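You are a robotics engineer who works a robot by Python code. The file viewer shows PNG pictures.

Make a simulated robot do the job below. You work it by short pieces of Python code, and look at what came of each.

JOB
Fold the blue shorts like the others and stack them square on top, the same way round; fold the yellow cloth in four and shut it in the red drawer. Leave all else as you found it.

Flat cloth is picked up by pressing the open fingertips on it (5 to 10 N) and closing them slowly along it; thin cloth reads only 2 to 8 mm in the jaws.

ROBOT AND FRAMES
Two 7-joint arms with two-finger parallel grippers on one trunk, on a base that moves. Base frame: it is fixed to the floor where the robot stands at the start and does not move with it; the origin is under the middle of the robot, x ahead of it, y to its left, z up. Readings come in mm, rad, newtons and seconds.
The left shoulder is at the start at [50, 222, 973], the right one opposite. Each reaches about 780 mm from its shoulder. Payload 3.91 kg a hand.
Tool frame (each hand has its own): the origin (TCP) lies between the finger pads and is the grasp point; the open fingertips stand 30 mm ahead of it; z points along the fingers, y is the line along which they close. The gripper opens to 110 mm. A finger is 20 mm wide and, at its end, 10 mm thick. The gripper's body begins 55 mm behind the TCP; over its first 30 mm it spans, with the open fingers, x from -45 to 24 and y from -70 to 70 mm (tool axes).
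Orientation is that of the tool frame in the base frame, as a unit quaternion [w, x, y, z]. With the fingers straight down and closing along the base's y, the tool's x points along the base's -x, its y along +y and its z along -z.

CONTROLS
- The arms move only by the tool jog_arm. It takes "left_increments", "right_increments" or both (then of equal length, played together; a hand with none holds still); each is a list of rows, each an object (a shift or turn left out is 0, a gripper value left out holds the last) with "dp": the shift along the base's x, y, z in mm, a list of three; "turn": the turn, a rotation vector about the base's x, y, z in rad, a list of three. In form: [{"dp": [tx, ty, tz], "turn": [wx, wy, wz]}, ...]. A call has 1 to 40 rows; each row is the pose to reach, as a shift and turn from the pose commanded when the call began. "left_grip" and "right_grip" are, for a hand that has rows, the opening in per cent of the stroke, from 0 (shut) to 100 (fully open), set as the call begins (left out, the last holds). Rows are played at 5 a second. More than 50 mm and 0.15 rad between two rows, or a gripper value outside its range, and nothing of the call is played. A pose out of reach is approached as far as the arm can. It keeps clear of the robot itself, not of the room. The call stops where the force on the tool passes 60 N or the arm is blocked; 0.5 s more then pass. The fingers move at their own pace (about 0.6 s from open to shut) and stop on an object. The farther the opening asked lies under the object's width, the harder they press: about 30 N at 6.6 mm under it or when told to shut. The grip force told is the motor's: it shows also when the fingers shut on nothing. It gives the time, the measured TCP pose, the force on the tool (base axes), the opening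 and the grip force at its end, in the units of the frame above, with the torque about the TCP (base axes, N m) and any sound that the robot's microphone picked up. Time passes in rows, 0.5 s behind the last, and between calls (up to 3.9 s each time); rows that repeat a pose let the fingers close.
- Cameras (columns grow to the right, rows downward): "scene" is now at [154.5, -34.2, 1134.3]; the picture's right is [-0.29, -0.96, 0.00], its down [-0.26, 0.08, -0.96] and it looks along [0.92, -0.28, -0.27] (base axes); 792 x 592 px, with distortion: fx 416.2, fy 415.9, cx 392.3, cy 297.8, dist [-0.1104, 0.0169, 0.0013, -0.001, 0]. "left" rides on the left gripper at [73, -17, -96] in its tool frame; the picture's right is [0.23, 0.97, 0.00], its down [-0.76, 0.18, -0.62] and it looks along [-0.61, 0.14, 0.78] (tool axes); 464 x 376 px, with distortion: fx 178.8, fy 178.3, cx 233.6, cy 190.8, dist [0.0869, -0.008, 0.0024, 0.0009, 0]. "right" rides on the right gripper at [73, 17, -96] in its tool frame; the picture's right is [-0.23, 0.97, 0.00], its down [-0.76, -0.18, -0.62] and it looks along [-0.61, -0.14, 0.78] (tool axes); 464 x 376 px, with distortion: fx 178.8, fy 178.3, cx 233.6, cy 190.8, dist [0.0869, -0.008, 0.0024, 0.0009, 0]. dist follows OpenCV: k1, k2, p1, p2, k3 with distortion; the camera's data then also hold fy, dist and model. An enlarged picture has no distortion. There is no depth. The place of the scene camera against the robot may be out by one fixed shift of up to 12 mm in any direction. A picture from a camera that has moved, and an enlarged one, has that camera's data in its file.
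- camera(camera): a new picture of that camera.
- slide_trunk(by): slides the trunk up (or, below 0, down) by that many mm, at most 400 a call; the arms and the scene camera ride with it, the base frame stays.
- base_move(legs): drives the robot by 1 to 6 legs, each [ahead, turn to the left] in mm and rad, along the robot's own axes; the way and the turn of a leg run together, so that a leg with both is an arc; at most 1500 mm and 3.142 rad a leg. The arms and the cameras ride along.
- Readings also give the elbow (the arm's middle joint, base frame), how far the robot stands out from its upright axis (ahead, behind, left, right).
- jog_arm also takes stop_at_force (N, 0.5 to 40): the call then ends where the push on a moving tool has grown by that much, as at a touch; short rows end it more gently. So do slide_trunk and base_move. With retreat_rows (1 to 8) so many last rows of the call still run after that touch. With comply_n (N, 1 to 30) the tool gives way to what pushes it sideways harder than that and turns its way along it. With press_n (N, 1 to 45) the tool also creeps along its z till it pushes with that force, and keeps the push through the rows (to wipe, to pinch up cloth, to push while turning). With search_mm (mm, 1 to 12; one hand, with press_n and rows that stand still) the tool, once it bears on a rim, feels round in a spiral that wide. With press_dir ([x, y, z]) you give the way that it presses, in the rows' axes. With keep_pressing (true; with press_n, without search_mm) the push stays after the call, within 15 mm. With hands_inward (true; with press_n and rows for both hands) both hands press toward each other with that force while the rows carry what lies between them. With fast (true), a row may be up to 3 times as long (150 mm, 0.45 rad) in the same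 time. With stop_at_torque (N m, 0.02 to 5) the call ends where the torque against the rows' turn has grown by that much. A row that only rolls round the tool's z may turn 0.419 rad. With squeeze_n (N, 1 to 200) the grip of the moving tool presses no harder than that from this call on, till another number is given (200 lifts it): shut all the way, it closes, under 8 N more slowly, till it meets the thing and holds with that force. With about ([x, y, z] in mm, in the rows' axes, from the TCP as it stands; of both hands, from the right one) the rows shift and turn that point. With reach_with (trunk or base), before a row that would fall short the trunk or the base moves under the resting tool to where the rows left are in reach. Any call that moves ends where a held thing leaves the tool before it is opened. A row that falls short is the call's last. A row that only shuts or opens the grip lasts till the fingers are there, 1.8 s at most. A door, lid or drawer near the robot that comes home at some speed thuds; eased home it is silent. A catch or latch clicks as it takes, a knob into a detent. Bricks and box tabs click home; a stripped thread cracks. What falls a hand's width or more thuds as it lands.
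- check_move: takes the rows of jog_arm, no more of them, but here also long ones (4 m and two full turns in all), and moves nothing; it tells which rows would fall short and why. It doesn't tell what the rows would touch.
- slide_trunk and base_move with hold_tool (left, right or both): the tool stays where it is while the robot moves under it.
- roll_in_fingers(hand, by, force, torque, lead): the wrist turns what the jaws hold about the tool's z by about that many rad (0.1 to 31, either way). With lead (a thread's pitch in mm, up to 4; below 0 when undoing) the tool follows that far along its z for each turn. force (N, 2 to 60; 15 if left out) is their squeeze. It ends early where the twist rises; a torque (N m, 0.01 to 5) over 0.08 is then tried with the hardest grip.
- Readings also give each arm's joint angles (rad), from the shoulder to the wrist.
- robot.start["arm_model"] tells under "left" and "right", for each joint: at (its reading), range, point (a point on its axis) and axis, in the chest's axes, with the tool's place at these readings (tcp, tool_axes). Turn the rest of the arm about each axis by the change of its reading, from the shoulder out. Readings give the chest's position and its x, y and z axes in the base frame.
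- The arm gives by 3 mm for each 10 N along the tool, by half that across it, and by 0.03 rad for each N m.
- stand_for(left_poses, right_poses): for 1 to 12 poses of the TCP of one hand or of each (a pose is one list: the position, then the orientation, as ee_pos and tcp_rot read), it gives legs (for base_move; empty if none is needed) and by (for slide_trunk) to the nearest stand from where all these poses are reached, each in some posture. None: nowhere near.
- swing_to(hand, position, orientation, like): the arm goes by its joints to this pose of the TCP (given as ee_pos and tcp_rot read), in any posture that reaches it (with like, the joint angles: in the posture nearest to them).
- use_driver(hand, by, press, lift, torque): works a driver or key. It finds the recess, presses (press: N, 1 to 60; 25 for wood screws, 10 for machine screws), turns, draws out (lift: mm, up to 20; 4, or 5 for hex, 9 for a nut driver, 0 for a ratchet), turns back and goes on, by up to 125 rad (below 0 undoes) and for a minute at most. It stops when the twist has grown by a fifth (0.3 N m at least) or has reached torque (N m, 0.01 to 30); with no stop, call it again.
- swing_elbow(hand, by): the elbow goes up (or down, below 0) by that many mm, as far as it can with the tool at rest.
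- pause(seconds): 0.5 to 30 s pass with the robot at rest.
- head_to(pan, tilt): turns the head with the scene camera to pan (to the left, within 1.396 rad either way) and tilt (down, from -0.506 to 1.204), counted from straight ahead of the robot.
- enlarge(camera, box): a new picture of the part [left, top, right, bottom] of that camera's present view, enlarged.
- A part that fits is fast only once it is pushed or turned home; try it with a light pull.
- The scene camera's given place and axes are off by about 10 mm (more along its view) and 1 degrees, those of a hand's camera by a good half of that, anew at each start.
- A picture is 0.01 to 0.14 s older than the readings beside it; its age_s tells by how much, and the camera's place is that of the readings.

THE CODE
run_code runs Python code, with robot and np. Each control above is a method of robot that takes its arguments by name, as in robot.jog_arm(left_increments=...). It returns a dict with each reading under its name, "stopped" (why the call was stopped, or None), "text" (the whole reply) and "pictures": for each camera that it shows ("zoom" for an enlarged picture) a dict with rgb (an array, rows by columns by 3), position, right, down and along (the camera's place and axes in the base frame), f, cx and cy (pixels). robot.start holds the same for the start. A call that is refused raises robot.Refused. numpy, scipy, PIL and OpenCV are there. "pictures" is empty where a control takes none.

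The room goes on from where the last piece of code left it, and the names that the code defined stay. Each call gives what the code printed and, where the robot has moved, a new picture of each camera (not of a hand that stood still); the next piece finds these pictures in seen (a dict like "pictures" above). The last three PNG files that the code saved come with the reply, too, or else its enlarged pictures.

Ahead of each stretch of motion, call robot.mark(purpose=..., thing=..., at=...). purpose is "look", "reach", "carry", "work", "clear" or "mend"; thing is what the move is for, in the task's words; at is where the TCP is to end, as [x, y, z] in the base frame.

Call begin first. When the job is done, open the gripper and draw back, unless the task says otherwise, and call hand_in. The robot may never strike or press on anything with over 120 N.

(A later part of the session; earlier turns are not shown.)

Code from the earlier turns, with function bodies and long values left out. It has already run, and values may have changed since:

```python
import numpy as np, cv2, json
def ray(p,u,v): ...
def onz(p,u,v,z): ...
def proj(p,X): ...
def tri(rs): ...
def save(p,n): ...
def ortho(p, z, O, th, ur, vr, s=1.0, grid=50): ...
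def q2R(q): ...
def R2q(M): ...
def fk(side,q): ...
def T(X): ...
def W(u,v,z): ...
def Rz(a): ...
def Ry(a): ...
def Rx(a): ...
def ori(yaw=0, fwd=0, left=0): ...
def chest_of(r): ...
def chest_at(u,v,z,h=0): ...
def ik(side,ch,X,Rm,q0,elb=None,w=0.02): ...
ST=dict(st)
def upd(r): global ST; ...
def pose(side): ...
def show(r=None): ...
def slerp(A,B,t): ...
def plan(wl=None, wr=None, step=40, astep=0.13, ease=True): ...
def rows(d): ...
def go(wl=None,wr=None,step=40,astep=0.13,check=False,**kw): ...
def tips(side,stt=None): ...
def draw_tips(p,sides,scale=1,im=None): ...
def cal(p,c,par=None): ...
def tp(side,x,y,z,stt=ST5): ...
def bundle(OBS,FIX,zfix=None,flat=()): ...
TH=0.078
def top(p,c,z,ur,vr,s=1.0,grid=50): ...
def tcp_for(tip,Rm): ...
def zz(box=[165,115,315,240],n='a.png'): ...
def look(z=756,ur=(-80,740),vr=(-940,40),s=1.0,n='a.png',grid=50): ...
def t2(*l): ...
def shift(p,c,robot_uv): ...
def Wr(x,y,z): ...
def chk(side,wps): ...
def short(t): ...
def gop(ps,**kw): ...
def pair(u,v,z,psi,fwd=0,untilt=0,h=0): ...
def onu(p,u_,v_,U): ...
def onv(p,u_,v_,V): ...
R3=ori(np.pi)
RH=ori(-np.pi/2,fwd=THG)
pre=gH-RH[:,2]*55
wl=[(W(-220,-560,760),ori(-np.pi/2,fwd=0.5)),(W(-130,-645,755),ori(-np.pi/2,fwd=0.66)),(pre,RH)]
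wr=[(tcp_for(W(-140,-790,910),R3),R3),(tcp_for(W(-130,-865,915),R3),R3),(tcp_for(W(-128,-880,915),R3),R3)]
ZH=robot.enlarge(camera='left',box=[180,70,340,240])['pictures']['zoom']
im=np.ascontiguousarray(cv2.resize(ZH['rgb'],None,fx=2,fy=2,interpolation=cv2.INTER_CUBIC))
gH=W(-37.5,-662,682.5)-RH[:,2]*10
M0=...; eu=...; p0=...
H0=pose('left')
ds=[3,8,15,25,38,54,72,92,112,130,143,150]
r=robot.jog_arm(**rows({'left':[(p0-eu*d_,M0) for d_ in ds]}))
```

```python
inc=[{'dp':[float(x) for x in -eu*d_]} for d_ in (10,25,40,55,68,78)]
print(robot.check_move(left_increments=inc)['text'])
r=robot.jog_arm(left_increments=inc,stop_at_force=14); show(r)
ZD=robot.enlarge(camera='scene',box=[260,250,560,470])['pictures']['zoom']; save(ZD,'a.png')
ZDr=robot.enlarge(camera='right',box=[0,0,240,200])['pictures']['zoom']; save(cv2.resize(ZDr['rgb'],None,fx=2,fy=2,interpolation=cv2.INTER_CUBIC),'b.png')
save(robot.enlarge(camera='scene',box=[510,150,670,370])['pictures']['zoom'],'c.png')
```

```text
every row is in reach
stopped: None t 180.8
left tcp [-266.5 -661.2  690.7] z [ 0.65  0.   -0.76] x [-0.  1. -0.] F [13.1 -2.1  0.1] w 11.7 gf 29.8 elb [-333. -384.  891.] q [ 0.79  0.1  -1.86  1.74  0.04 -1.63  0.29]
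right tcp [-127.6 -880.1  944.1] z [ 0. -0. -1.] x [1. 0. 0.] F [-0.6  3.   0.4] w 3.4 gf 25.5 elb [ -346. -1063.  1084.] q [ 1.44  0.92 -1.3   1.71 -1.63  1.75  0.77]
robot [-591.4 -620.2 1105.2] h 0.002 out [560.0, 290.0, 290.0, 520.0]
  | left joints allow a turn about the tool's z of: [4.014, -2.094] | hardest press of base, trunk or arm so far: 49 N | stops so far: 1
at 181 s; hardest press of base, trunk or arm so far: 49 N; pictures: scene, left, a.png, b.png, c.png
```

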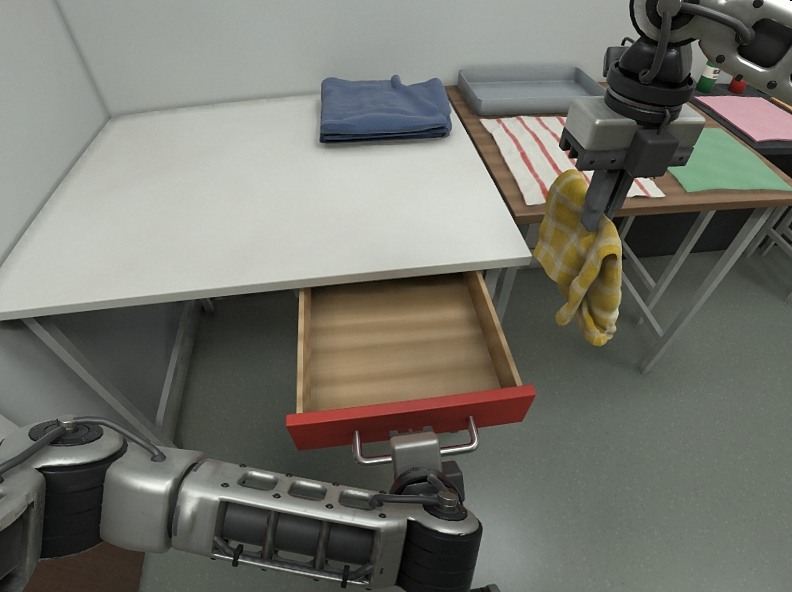

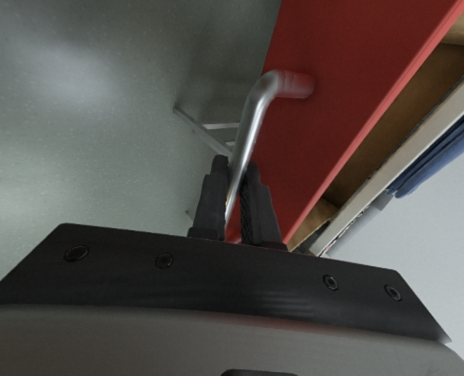

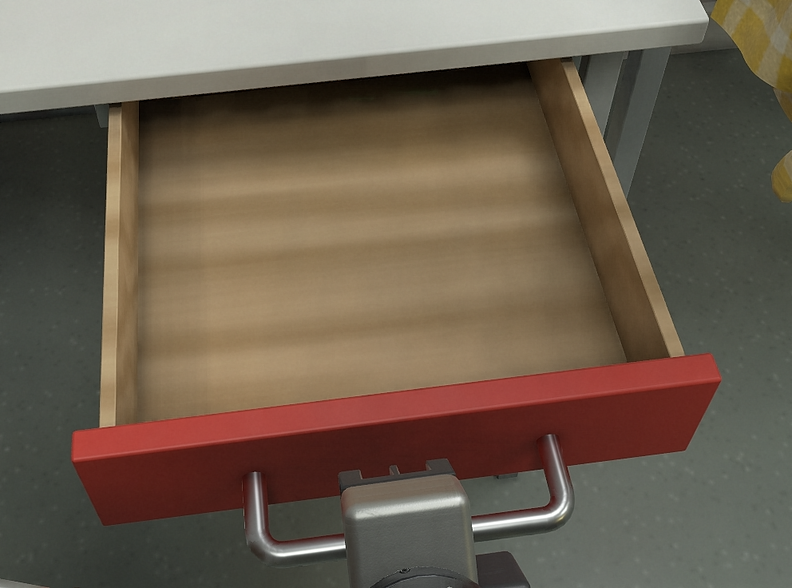

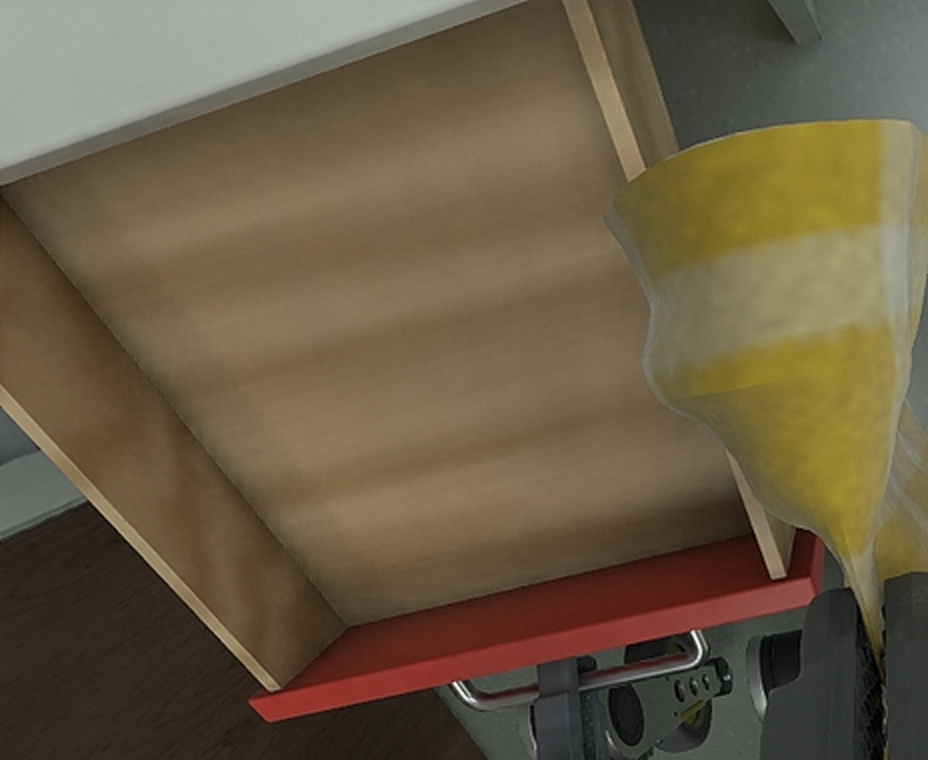

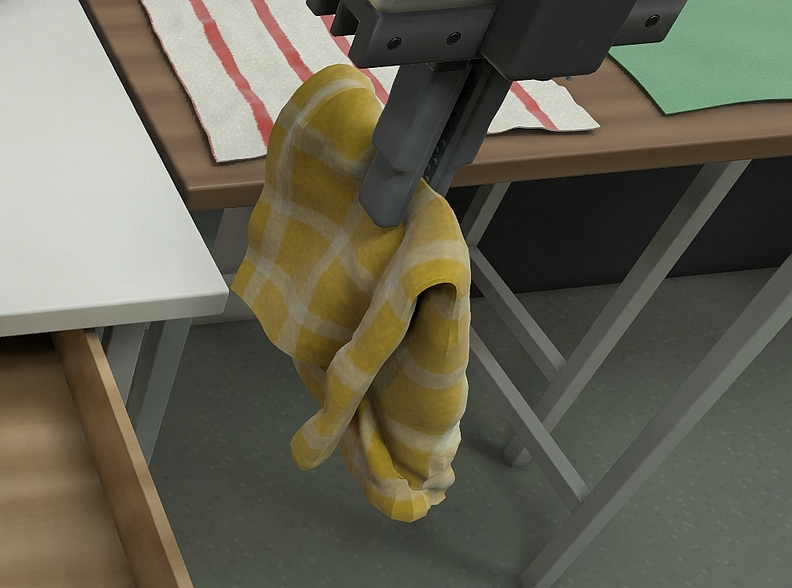

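```python
print('L wall top front',t2(('scene',ZD,114,426),('right',ZDr,279/2,687/2)))
print('R wall top front',t2(('scene',ZD,671,356),('right',ZDr,770/2,578/2)))
print('front top L',t2(('scene',ZD,73,432),('right',ZDr,249/2,702/2)))
for z in (645,650,655,660):
    print(z,'scene L',[T(onz(cal(ZD,'scene'),*p,z))[:2].round(0) for p in ((136,415),(139,110))],'right L',[T(onz(cal(ZDr,'right'),*p,z))[:2].round(0) for p in ((347/2,627/2),(5/2,192/2))],'scene R',[T(onz(cal(ZD,'scene'),*p,z))[:2].round(0) for p in ((627,360),(528,65))])
Zk=robot.enlarge(camera='scene',box=[510,150,670,370])['pictures']['zoom']
Sk=cal(Zk,'scene')
for n,uv,V in (('left flap near corner',(303,470),-862),('right flap near corner',(410,520),-900),('left flap far corner',(232,290),-860),('ridge near',(445,283),-880),('ridge far',(340,66),-880)):
    print(n,[onv(Sk,*uv,V+d_).round(0) for d_ in (-12,0,12)])
```

```text
L wall top front (array([-204.8, -535.5,  720.4]), array([0., 0.]))
R wall top front (array([-204.2, -810.4,  721.4]), array([0.1, 0.1]))
front top L (array([-207.6, -517.2,  724.4]), array([0.2, 0.2]))
645 scene L [array([-161., -533.]), array([  72., -534.])] right L [array([-211., -524.]), array([  13., -527.])] scene R [array([-164., -815.]), array([  78., -815.])]
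650 scene L [array([-164., -534.]), array([  67., -535.])] right L [array([-209., -529.]), array([  12., -532.])] scene R [array([-167., -813.]), array([  73., -813.])]
655 scene L [array([-166., -535.]), array([  63., -536.])] right L [array([-207., -533.]), array([  11., -537.])] scene R [array([-169., -811.]), array([  68., -812.])]
660 scene L [array([-169., -536.]), array([  58., -537.])] right L [array([-205., -538.]), array([  10., -541.])] scene R [array([-172., -810.]), array([  63., -810.])]
left flap near corner [array([-155., -874.,  772.]), array([-169., -862.,  792.]), array([-183., -850.,  812.])]
right flap near corner [array([-192., -912.,  774.]), array([-203., -900.,  791.]), array([-214., -888.,  809.])]
left flap far corner [array([ -43., -872.,  793.]), array([ -63., -860.,  813.]), array([ -82., -848.,  832.])]
ridge near [array([-161., -892.,  902.]), array([-174., -880.,  915.]), array([-187., -868.,  929.])]
ridge far [array([ -38., -892.,  929.]), array([ -57., -880.,  941.]), array([ -75., -868.,  952.])]
at 181 s; hardest press of base, trunk or arm so far: 49 N; pictures: 311_zoom.png
```

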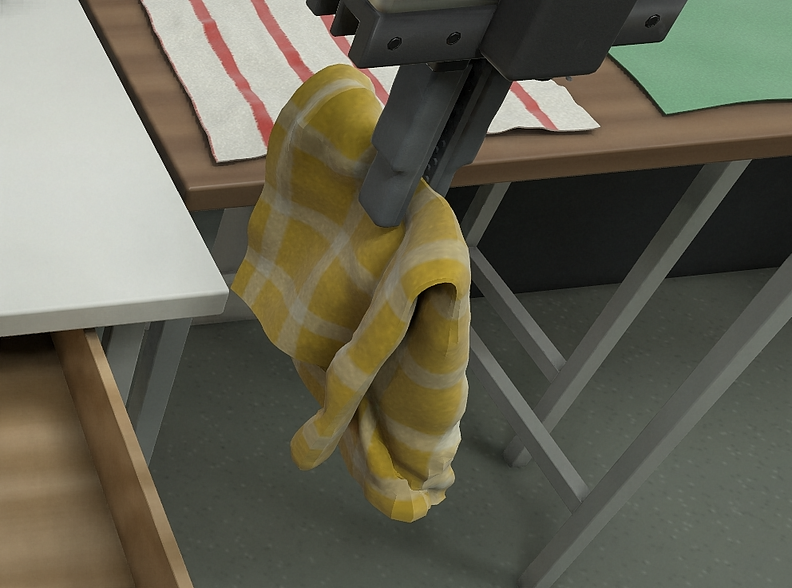

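```python
UD=-111
def rp(v,z,lean,u=None): 
    M=ori(np.pi,left=lean); return (tcp_for(W(UD if u is None else u,v,z),M),M)
w1=[rp(-760,900,0.08,-120),rp(-630,868,0.22),rp(-597,835,0.28),rp(-592,779,0.28)]
w2=[rp(-630,767,0.28),rp(-680,728,0.25),rp(-725,685,0.22),rp(-742,667,0.2),rp(-775,668,0.1),rp(-775,800,0)]
print(robot.check_move(**rows({'right':w1+w2}))['text'])
robot.mark(purpose='carry',thing='yellow cloth, into the red drawer',at=[float(x) for x in w2[3][0]])
r=go(None,w1+w2[:1],step=[28,24,14,12,10],astep=0.08)
save(robot.enlarge(camera='scene',box=[270,240,500,420])['pictures']['zoom'],'a.png')
```

```text
every row is in reach
stopped: None t 186.1
left tcp [-267.1 -661.2  690.7] z [ 0.65  0.   -0.76] x [-0.  1. -0.] F [12.3 -2.   0.3] w 11.7 gf 30.3 elb [-333. -385.  890.] q [ 0.79  0.1  -1.86  1.74  0.04 -1.63  0.29]
right tcp [-111.7 -638.1  795.7] z [ 0.    0.28 -0.96] x [ 1.   -0.01  0.  ] F [-1.   1.7 -0.9] w 3.4 gf 26.0 elb [-277. -928.  998.] q [ 1.17  0.37 -1.41  1.42 -1.79  1.29  1.01]
robot [-591.4 -620.1 1105. ] h 0.002 out [580.0, 290.0, 290.0, 380.0]
  | right joints allow a turn about the tool's z of: [2.094, -4.014] | hardest press of base, trunk or arm so far: 49 N | stops so far: 1
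at 186 s; hardest press of base, trunk or arm so far: 49 N; pictures: scene, right, a.png
```

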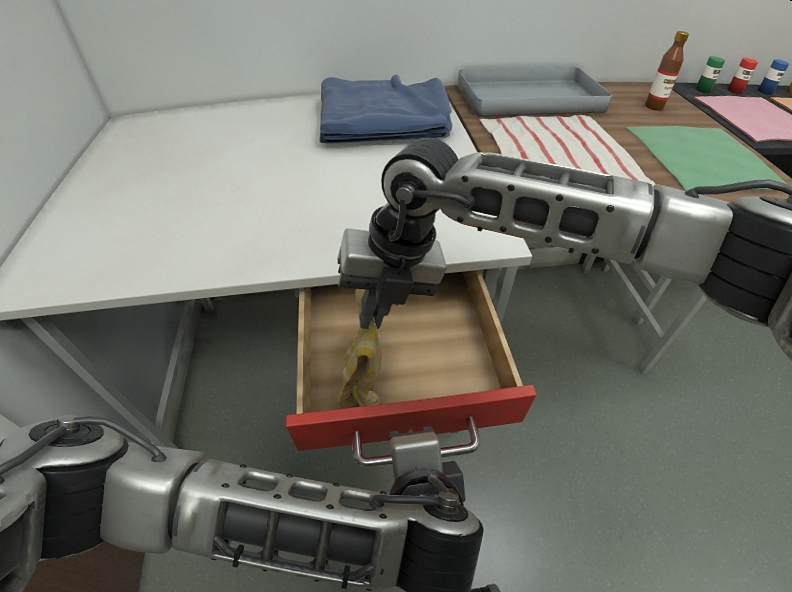

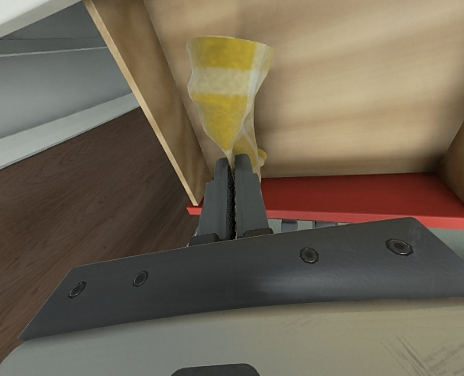

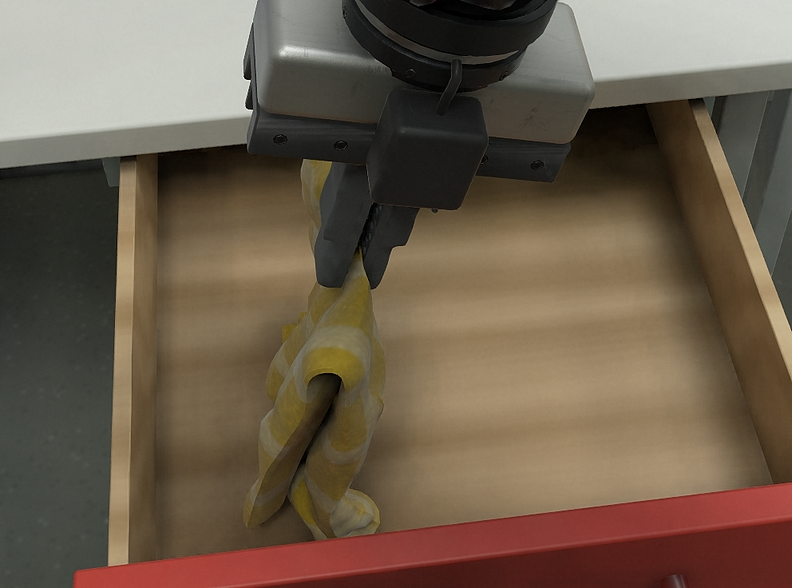

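```python
r=go(None,[rp(-682,760,0.3)],step=11)
save(robot.enlarge(camera='scene',box=[290,260,490,420])['pictures']['zoom'],'a.png')
```

```text
stopped: None t 187.7
left tcp [-267.2 -661.2  690.7] z [ 0.65  0.   -0.76] x [-0.  1. -0.] F [12.2 -2.4  0.1] w 11.7 gf 30.5 elb [-333. -384.  890.] q [ 0.79  0.1  -1.86  1.74  0.04 -1.63  0.29]
right tcp [-110.9 -691.3  788.6] z [-0.01  0.29 -0.96] x [ 1.    0.   -0.01] F [-0.5  1.2 -0.2] w 3.4 gf 25.7 elb [-294. -968.  997.] q [ 1.14  0.51 -1.39  1.48 -1.75  1.27  0.9 ]
robot [-591.4 -620.1 1105. ] h 0.002 out [580.0, 290.0, 290.0, 420.0]
  | right joints allow a turn about the tool's z of: [2.094, -3.84] | hardest press of base, trunk or arm so far: 49 N | stops so far: 1
at 188 s; hardest press of base, trunk or arm so far: 49 N; pictures: scene, right, a.png
```

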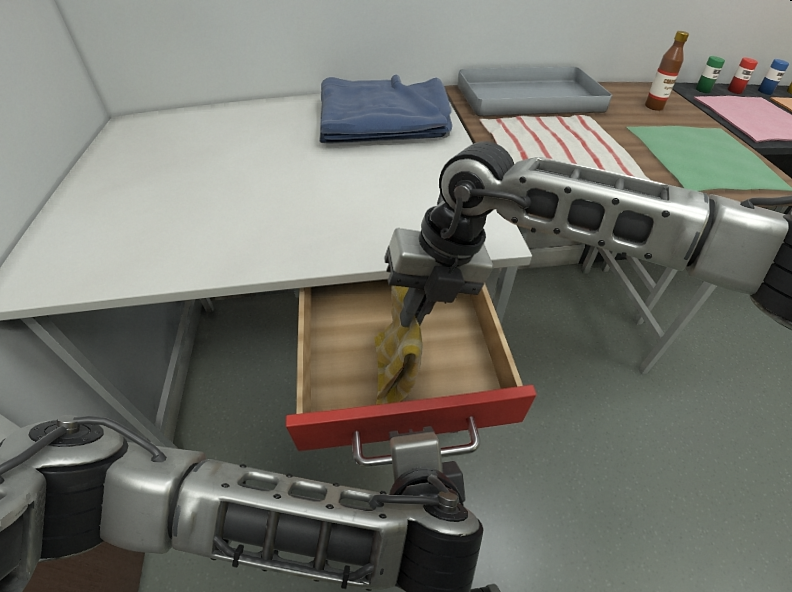

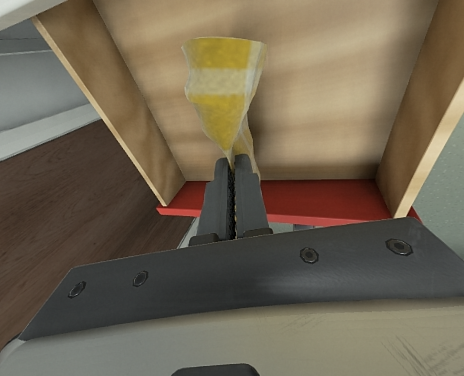

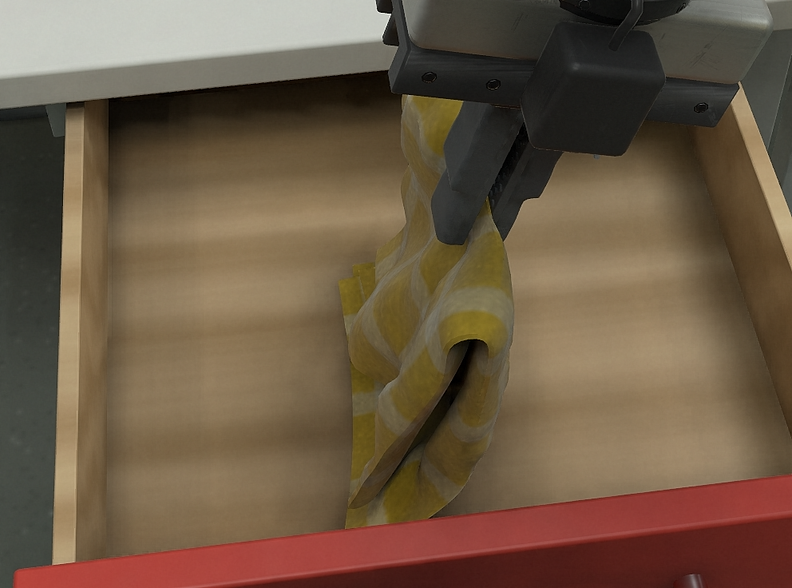

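```python
r=go(None,[rp(-712,727,0.28),rp(-736,692,0.23),rp(-749,668,0.17)],step=[13,12,9])
save(robot.enlarge(camera='scene',box=[310,260,510,420])['pictures']['zoom'],'a.png')
```

```text
stopped: None t 190.7
left tcp [-267.3 -661.2  690.7] z [ 0.65  0.   -0.76] x [-0.  1. -0.] F [12.  -1.8  0.4] w 11.7 gf 30.0 elb [-333. -384.  890.] q [ 0.79  0.1  -1.86  1.74  0.04 -1.63  0.29]
right tcp [-111.1 -753.8  697.7] z [ 0.    0.17 -0.99] x [1. 0. 0.] F [0.1 2.2 0.3] w 3.4 gf 25.3 elb [-313. -976.  971.] q [ 1.03  0.55 -1.47  1.34 -1.86  1.17  0.78]
robot [-591.4 -620.1 1105. ] h 0.002 out [580.0, 290.0, 290.0, 420.0]
  | right joints allow a turn about the tool's z of: [2.269, -3.665] | hardest press of base, trunk or arm so far: 49 N | stops so far: 1
at 191 s; hardest press of base, trunk or arm so far: 49 N; pictures: scene, right, a.png
```

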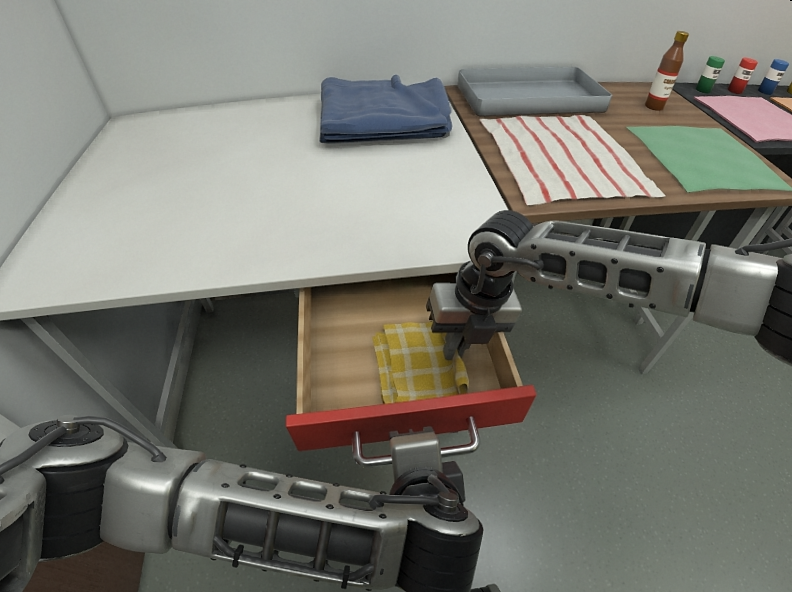

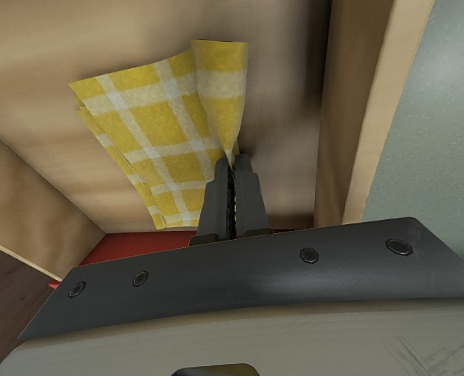

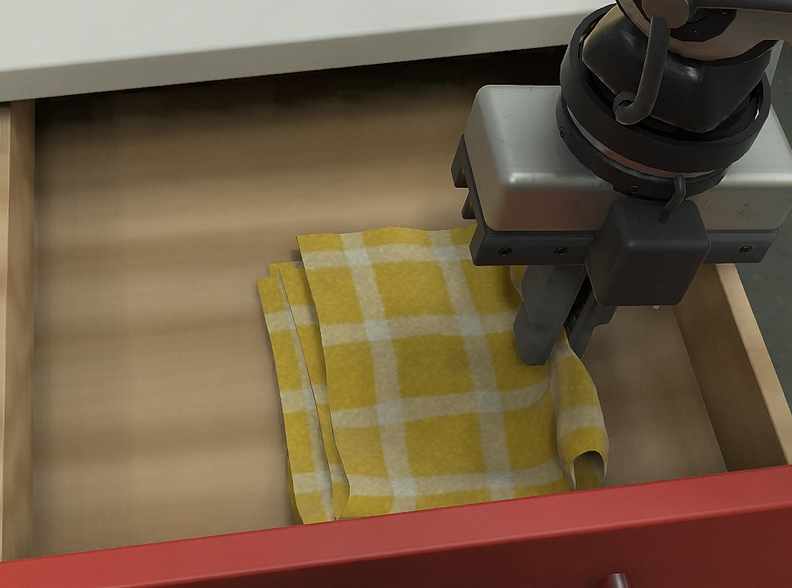

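```python
l=[rp(-750,668,0.16),rp(-755,668,0.13),rp(-761,669,0.09),rp(-766,671,0.05),rp(-768,678,0.03),rp(-768,690,0.02),rp(-768,708,0.02),rp(-768,735,0.02),rp(-775,770,0.02),rp(-800,800,0.0),rp(-835,820,0.0),rp(-865,830,0.0),rp(-885,835,0.0)]
k=rows({'right':l}); print(robot.check_move(**k)['text'])
robot.mark(purpose='clear',thing='yellow cloth, let go',at=[float(x) for x in l[-1][0]])
r=robot.jog_arm(**k,right_grip=30); show(r)
ZF=robot.enlarge(camera='scene',box=[330,280,510,420])['pictures']['zoom']; save(ZF,'a.png')
ZFr=robot.enlarge(camera='right',box=[0,0,220,220])['pictures']['zoom']; save(cv2.resize(ZFr['rgb'],None,fx=2,fy=2,interpolation=cv2.INTER_CUBIC),'b.png')
save(top(ZFr,'right',662,(-230,0),(-840,-560),3,20),'c.png')
```

```text
every row is in reach
stopped: None t 193.7
left tcp [-267.5 -661.2  690.8] z [ 0.65  0.   -0.76] x [-0.  1. -0.] F [11.9 -1.8  0.3] w 11.7 gf 30.0 elb [-333. -384.  890.] q [ 0.79  0.1  -1.86  1.74  0.05 -1.63  0.29]
right tcp [-110.9 -885.3  865.1] z [-0.    0.01 -1.  ] x [ 1. -0. -0.] F [-1.   2.2 -2.4] w 33.3 gf 0.1 elb [ -344. -1057.  1057.] q [ 1.31  0.89 -1.37  1.61 -1.73  1.57  0.7 ]
robot [-591.4 -620.1 1105. ] h 0.002 out [580.0, 290.0, 290.0, 510.0]
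  | right joints allow a turn about the tool's z of: [2.269, -3.665] | hardest press of base, trunk or arm so far: 49 N | stops so far: 1
at 194 s; hardest press of base, trunk or arm so far: 49 N; pictures: scene, right, a.png, b.png, c.png
```

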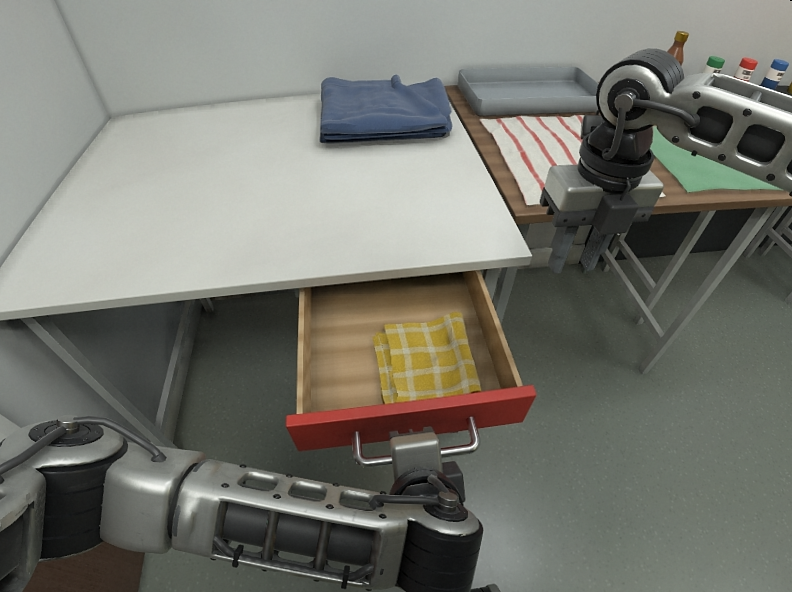

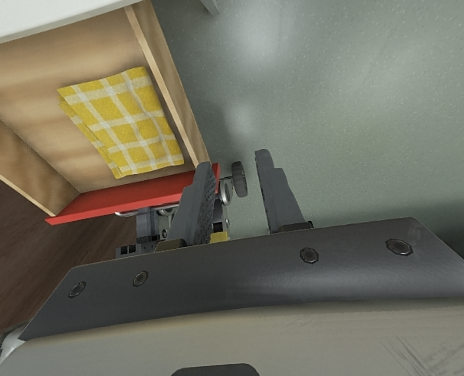

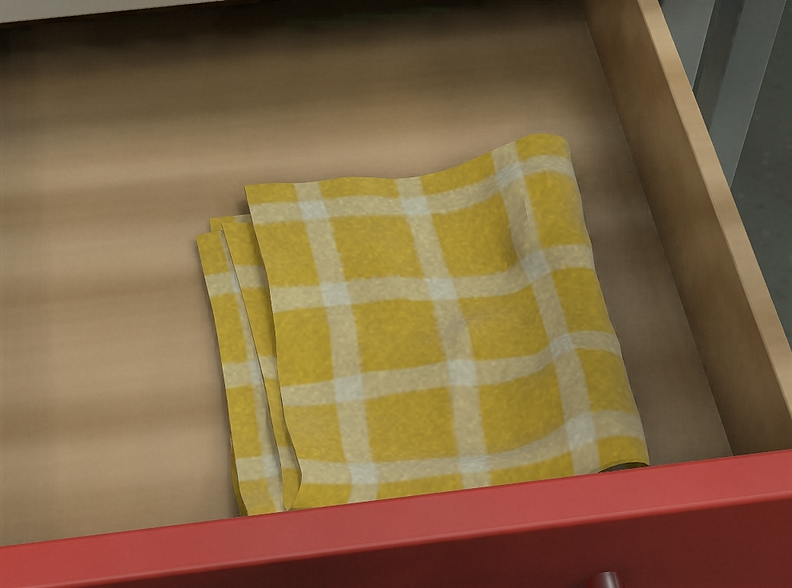

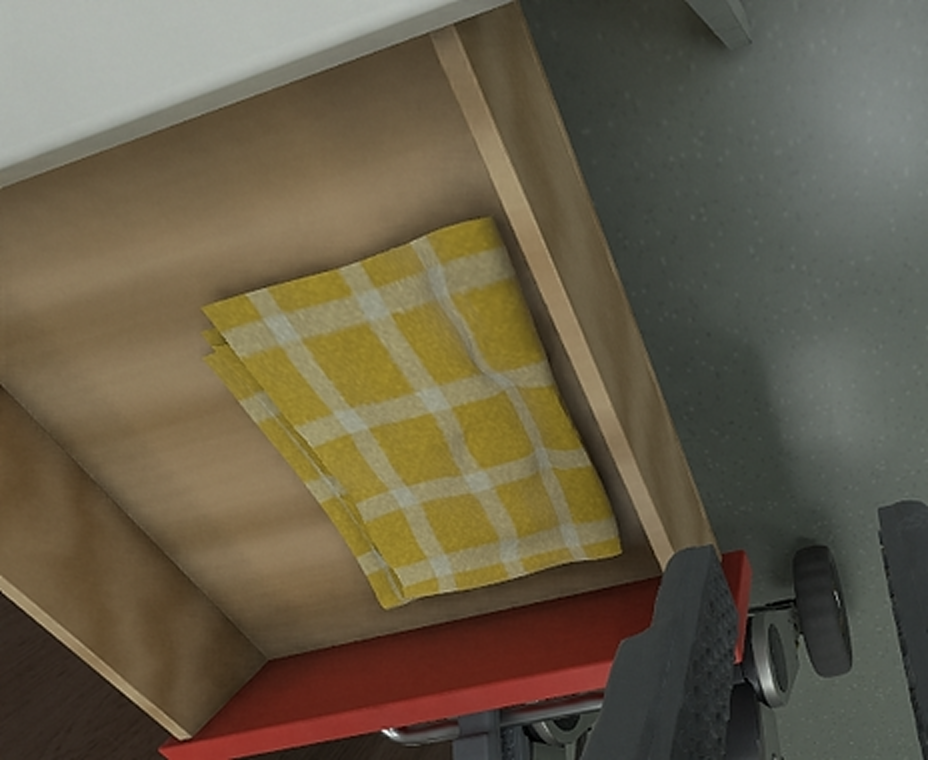

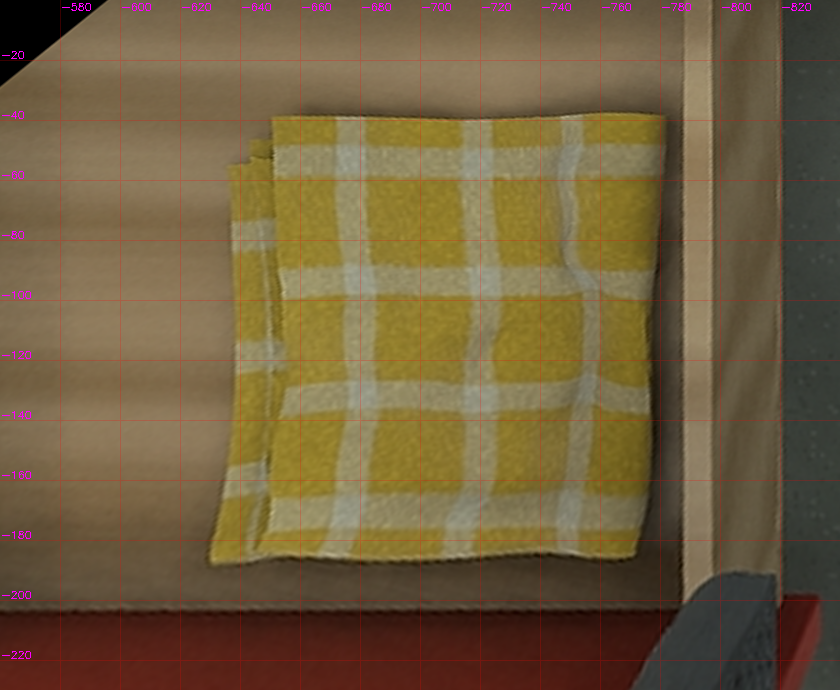

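```python
robot.mark(purpose='work',thing='red drawer, push it shut',at=[float(x) for x in H0[0]])
inc=[{'dp':[float(x) for x in eu*d_]} for d_ in (6,16,30,48,68,90,112,134,154,172,187,199,208,213)]
print(robot.check_move(left_increments=inc)['text'])
r=robot.jog_arm(left_increments=inc); show(r)
if not r['stopped']:
    inc=[{'dp':[float(x) for x in eu*d_]} for d_ in (4,8,12,15,18,21,23,25,27)]
    r=robot.jog_arm(left_increments=inc,stop_at_force=14); show(r)
print('start of pull',T(H0[0]).round(1))
```

```text
every row is in reach
stopped: None t 196.9
left tcp [ -63.1 -660.9  690.8] z [ 0.64  0.   -0.77] x [-0.  1.  0.] F [-10.2   4.5   2.7] w 11.7 gf 29.9 elb [-293. -415.  939.] q [ 0.99 -0.   -1.67  1.1   0.33 -1.1  -0.04]
right tcp [-111.6 -884.8  865.8] z [-0.    0.01 -1.  ] x [ 1.   -0.01 -0.  ] F [-0.9  1.7 -2.4] w 33.3 gf 0.0 elb [ -343. -1057.  1057.] q [ 1.31  0.89 -1.37  1.61 -1.73  1.57  0.71]
robot [-591.5 -620.1 1105.4] h 0.002 out [580.0, 290.0, 290.0, 510.0]
  | left joints allow a turn about the tool's z of: [3.491, -3.316] | hardest press of base, trunk or arm so far: 49 N | stops so far: 1
stopped: stopped in row 9 (left hand): the force on the tool changed by as much as was asked; the commanded pose now lies on the row's line, as far along as the tool got t 199.3
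left tcp [ -42.8 -660.9  690.8] z [ 0.64  0.01 -0.77] x [-0.01  1.    0.  ] F [-1.4  2.3  3.6] w 11.7 gf 30.2 elb [-292. -425.  942.] q [ 1.   -0.04 -1.65  0.99  0.36 -1.04 -0.1 ]
right tcp [-111.1 -885.   865.5] z [-0.    0.01 -1.  ] x [ 1.   -0.01 -0.  ] F [-0.6  1.  -1.9] w 33.3 gf 0.1 elb [ -343. -1057.  1057.] q [ 1.31  0.89 -1.37  1.61 -1.73  1.57  0.71]
robot [-591.2 -620.2 1105.4] h 0.002 out [580.0, 290.0, 290.0, 510.0]
  | left joints allow a turn about the tool's z of: [3.316, -3.665] | heard: thud | hardest press of base, trunk or arm so far: 49 N | stops so far: 1 | stopped in row 9 (left hand): the force on the tool changed by as much as was asked; the commanded pose now lies on the row's line, as far along as the tool got
start of pull [ -43.1 -661.   690.7]
at 199 s; hardest press of base, trunk or arm so far: 49 N; pictures: scene, left
```

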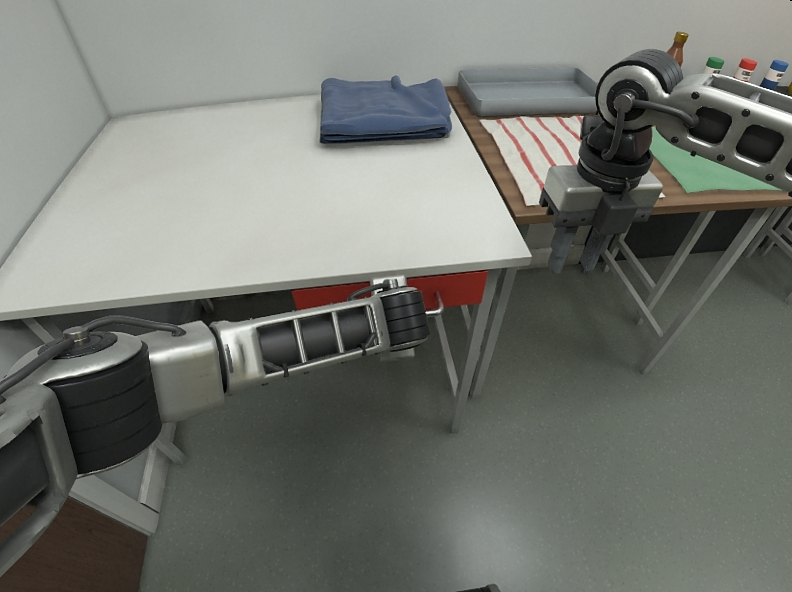

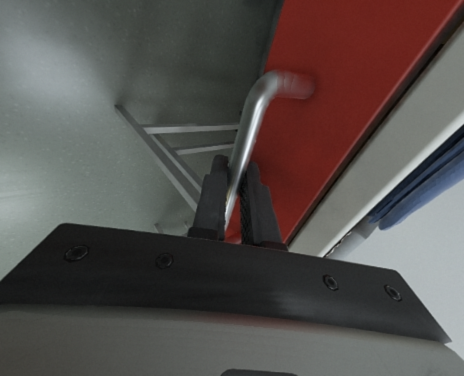

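```python
p,M=pose('left')
l=[(p,M),(p,M)]+[(p-M[:,2]*d_,M) for d_ in (8,22,42,66)]
robot.mark(purpose='clear',thing='red drawer handle',at=[float(x) for x in W(-215,-470,850)])
r=robot.jog_arm(**rows({'left':l}),left_grip=27); show(r)
Ml=ori(-np.pi/2+0.3,fwd=0.35)
wl=[(W(-135,-620,785),ori(-np.pi/2+0.08,fwd=0.6)),(W(-215,-470,850),Ml)]
wr=[(W(-135,-895,870),pose('right')[1]),(W(-200,-910,880),pose('right')[1])]
go(wl,wr,check=True)
r=go(wl,wr,left_grip=100,right_grip=100)
save(robot.enlarge(camera='scene',box=[280,50,500,170])['pictures']['zoom'],'a.png')
save(robot.enlarge(camera='scene',box=[270,230,550,370])['pictures']['zoom'],'b.png')
save(robot.enlarge(camera='scene',box=[440,20,792,240])['pictures']['zoom'],'c.png')
```

```text
stopped: None t 202.2
left tcp [ -84.3 -662.9  740.8] z [ 0.64  0.   -0.76] x [0.   1.   0.01] F [ 0.2  0.2 -2.8] w 29.8 gf 0.0 elb [-284. -393.  952.] q [ 1.03  0.07 -1.63  1.36  0.34 -1.29 -0.04]
right tcp [-111.  -885.1  865.1] z [-0.    0.01 -1.  ] x [ 1.   -0.01 -0.  ] F [-0.6  1.3 -2.1] w 33.3 gf 0.1 elb [ -343. -1057.  1057.] q [ 1.31  0.89 -1.37  1.61 -1.73  1.57  0.71]
robot [-591.5 -620.1 1105.4] h 0.002 out [580.0, 290.0, 290.0, 510.0]
  | left joints allow a turn about the tool's z of: [3.665, -2.967] | hardest press of base, trunk or arm so far: 49 N | stops so far: 1
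7 rows: every row is in reach
stopped: None t 204.1
left tcp [-216.1 -469.9  850.2] z [ 0.34 -0.01 -0.94] x [-0.28  0.95 -0.11] F [ 0.4 -1.  -1. ] w 109.6 gf 0.1 elb [-348. -189. 1003.] q [ 1.06  0.82 -1.33  2.29  0.87 -1.61  0.1 ]
right tcp [-200.2 -909.9  879.9] z [ 0.    0.01 -1.  ] x [ 1.   -0.01  0.  ] F [ 0.   0.3 -1.5] w 110.1 gf 0.0 elb [ -413. -1106.  1070.] q [ 1.27  1.18 -1.34  2.   -1.69  1.57  0.82]
robot [-591.4 -620.1 1105.1] h 0.002 out [490.0, 290.0, 490.0, 560.0]
  | left joints allow a turn about the tool's z of: [3.665, -3.316] | right joints allow a turn about the tool's z of: [2.094, -3.665] | hardest press of base, trunk or arm so far: 49 N | stops so far: 1
at 204 s; hardest press of base, trunk or arm so far: 49 N; pictures: scene, right, left, a.png, b.png, c.png
```

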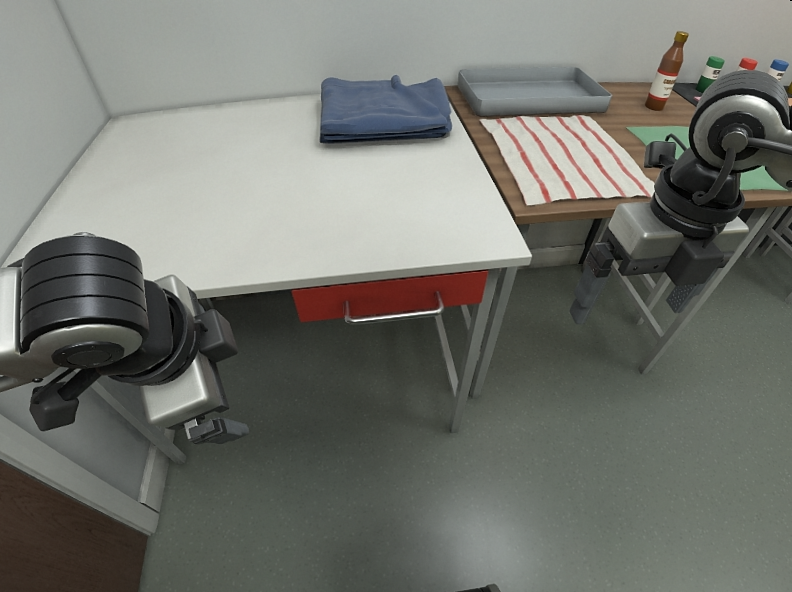

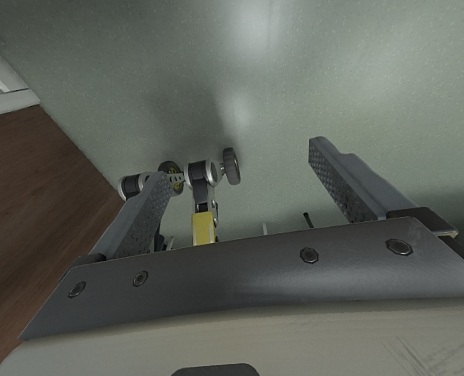

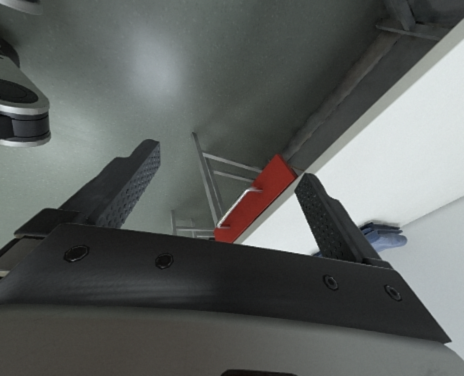

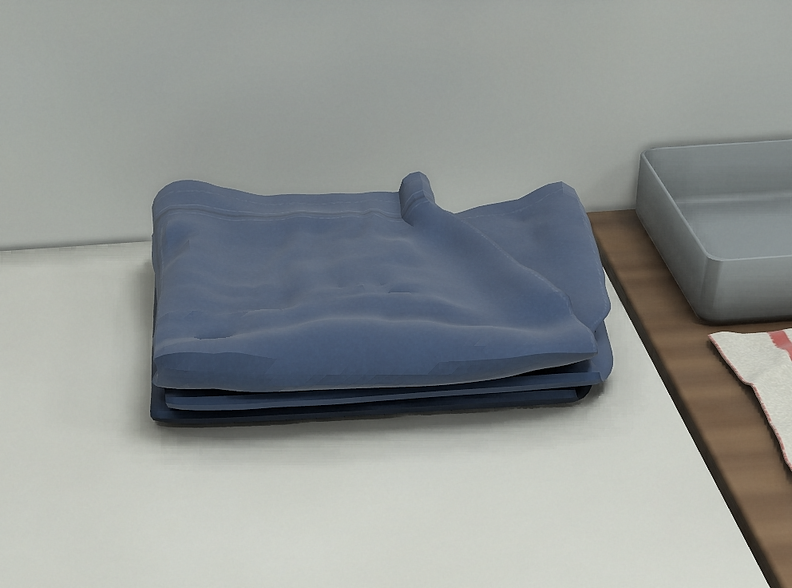

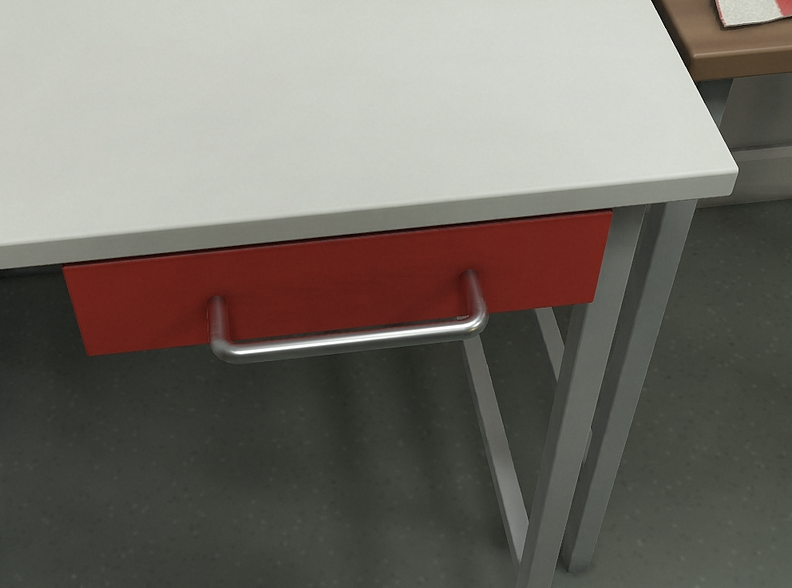

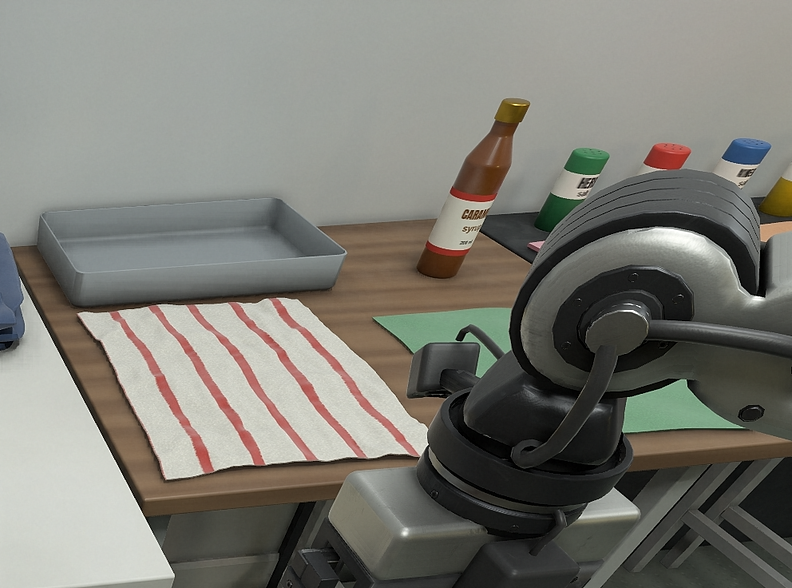

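```python
Za=cal(robot.enlarge(camera='scene',box=[280,50,500,170])['pictures']['zoom'],'scene')
Zb2=cal(robot.enlarge(camera='scene',box=[270,230,550,370])['pictures']['zoom'],'scene')
print('stack corners then -> pixel now',proj(Za,[W(401.7,-567.9,765.3),W(388.4,-579,781),W(394.3,-848.4,770.2)]).round(0))
print('drawer corners at start -> pixel now',proj(Zb2,[W(3.1,-516.7,644.6),W(2.2,-830.2,646.6)]).round(0),'seen at (88,356),(595,302)')
print('my fold ends',onu(Za,154,370,392).round(0),onu(Za,597,352,398).round(0))
```

```text
stack corners then -> pixel now [[150. 409.]
 [165. 394.]
 [601. 374.]]
drawer corners at start -> pixel now [[ 88. 355.]
 [594. 300.]] seen at (88,356),(595,302)
my fold ends [ 392. -574.  794.] [ 398. -846.  782.]
at 204 s; hardest press of base, trunk or arm so far: 49 N; pictures: 338_zoom.png, 339_zoom.png
```

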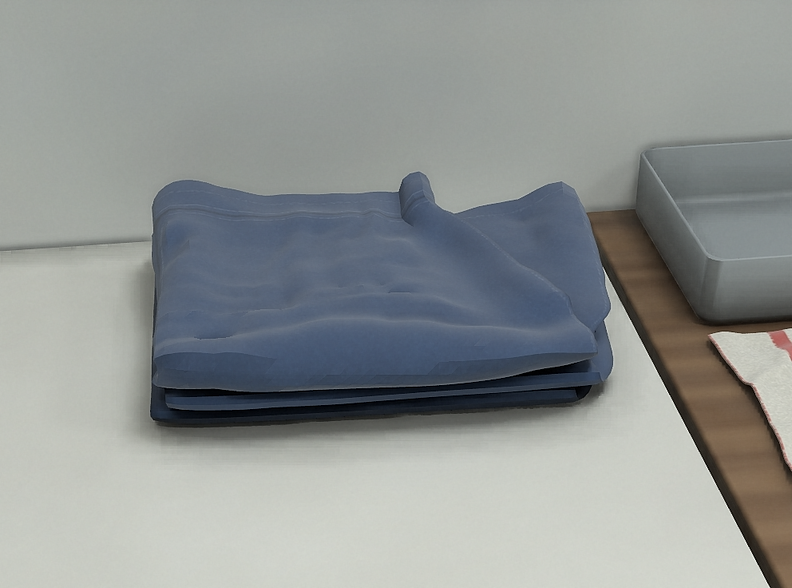

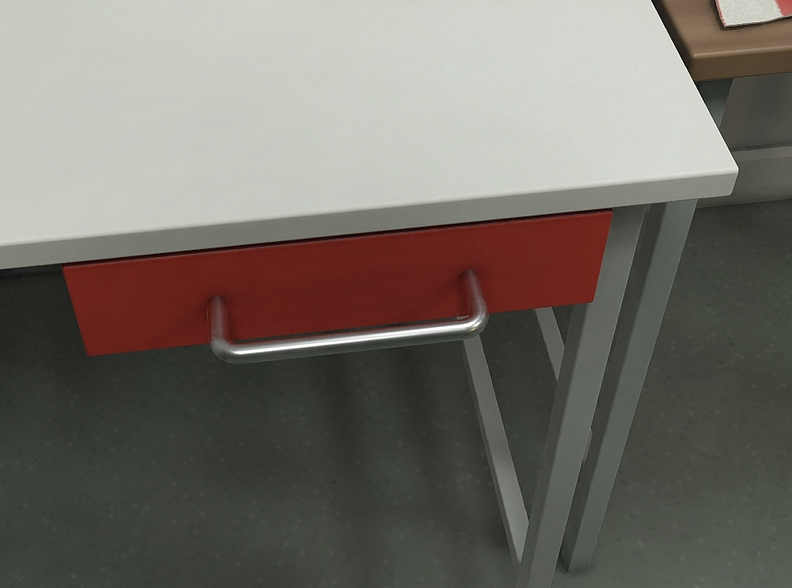

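Request:
hand_in()

```text
Handed in.
```

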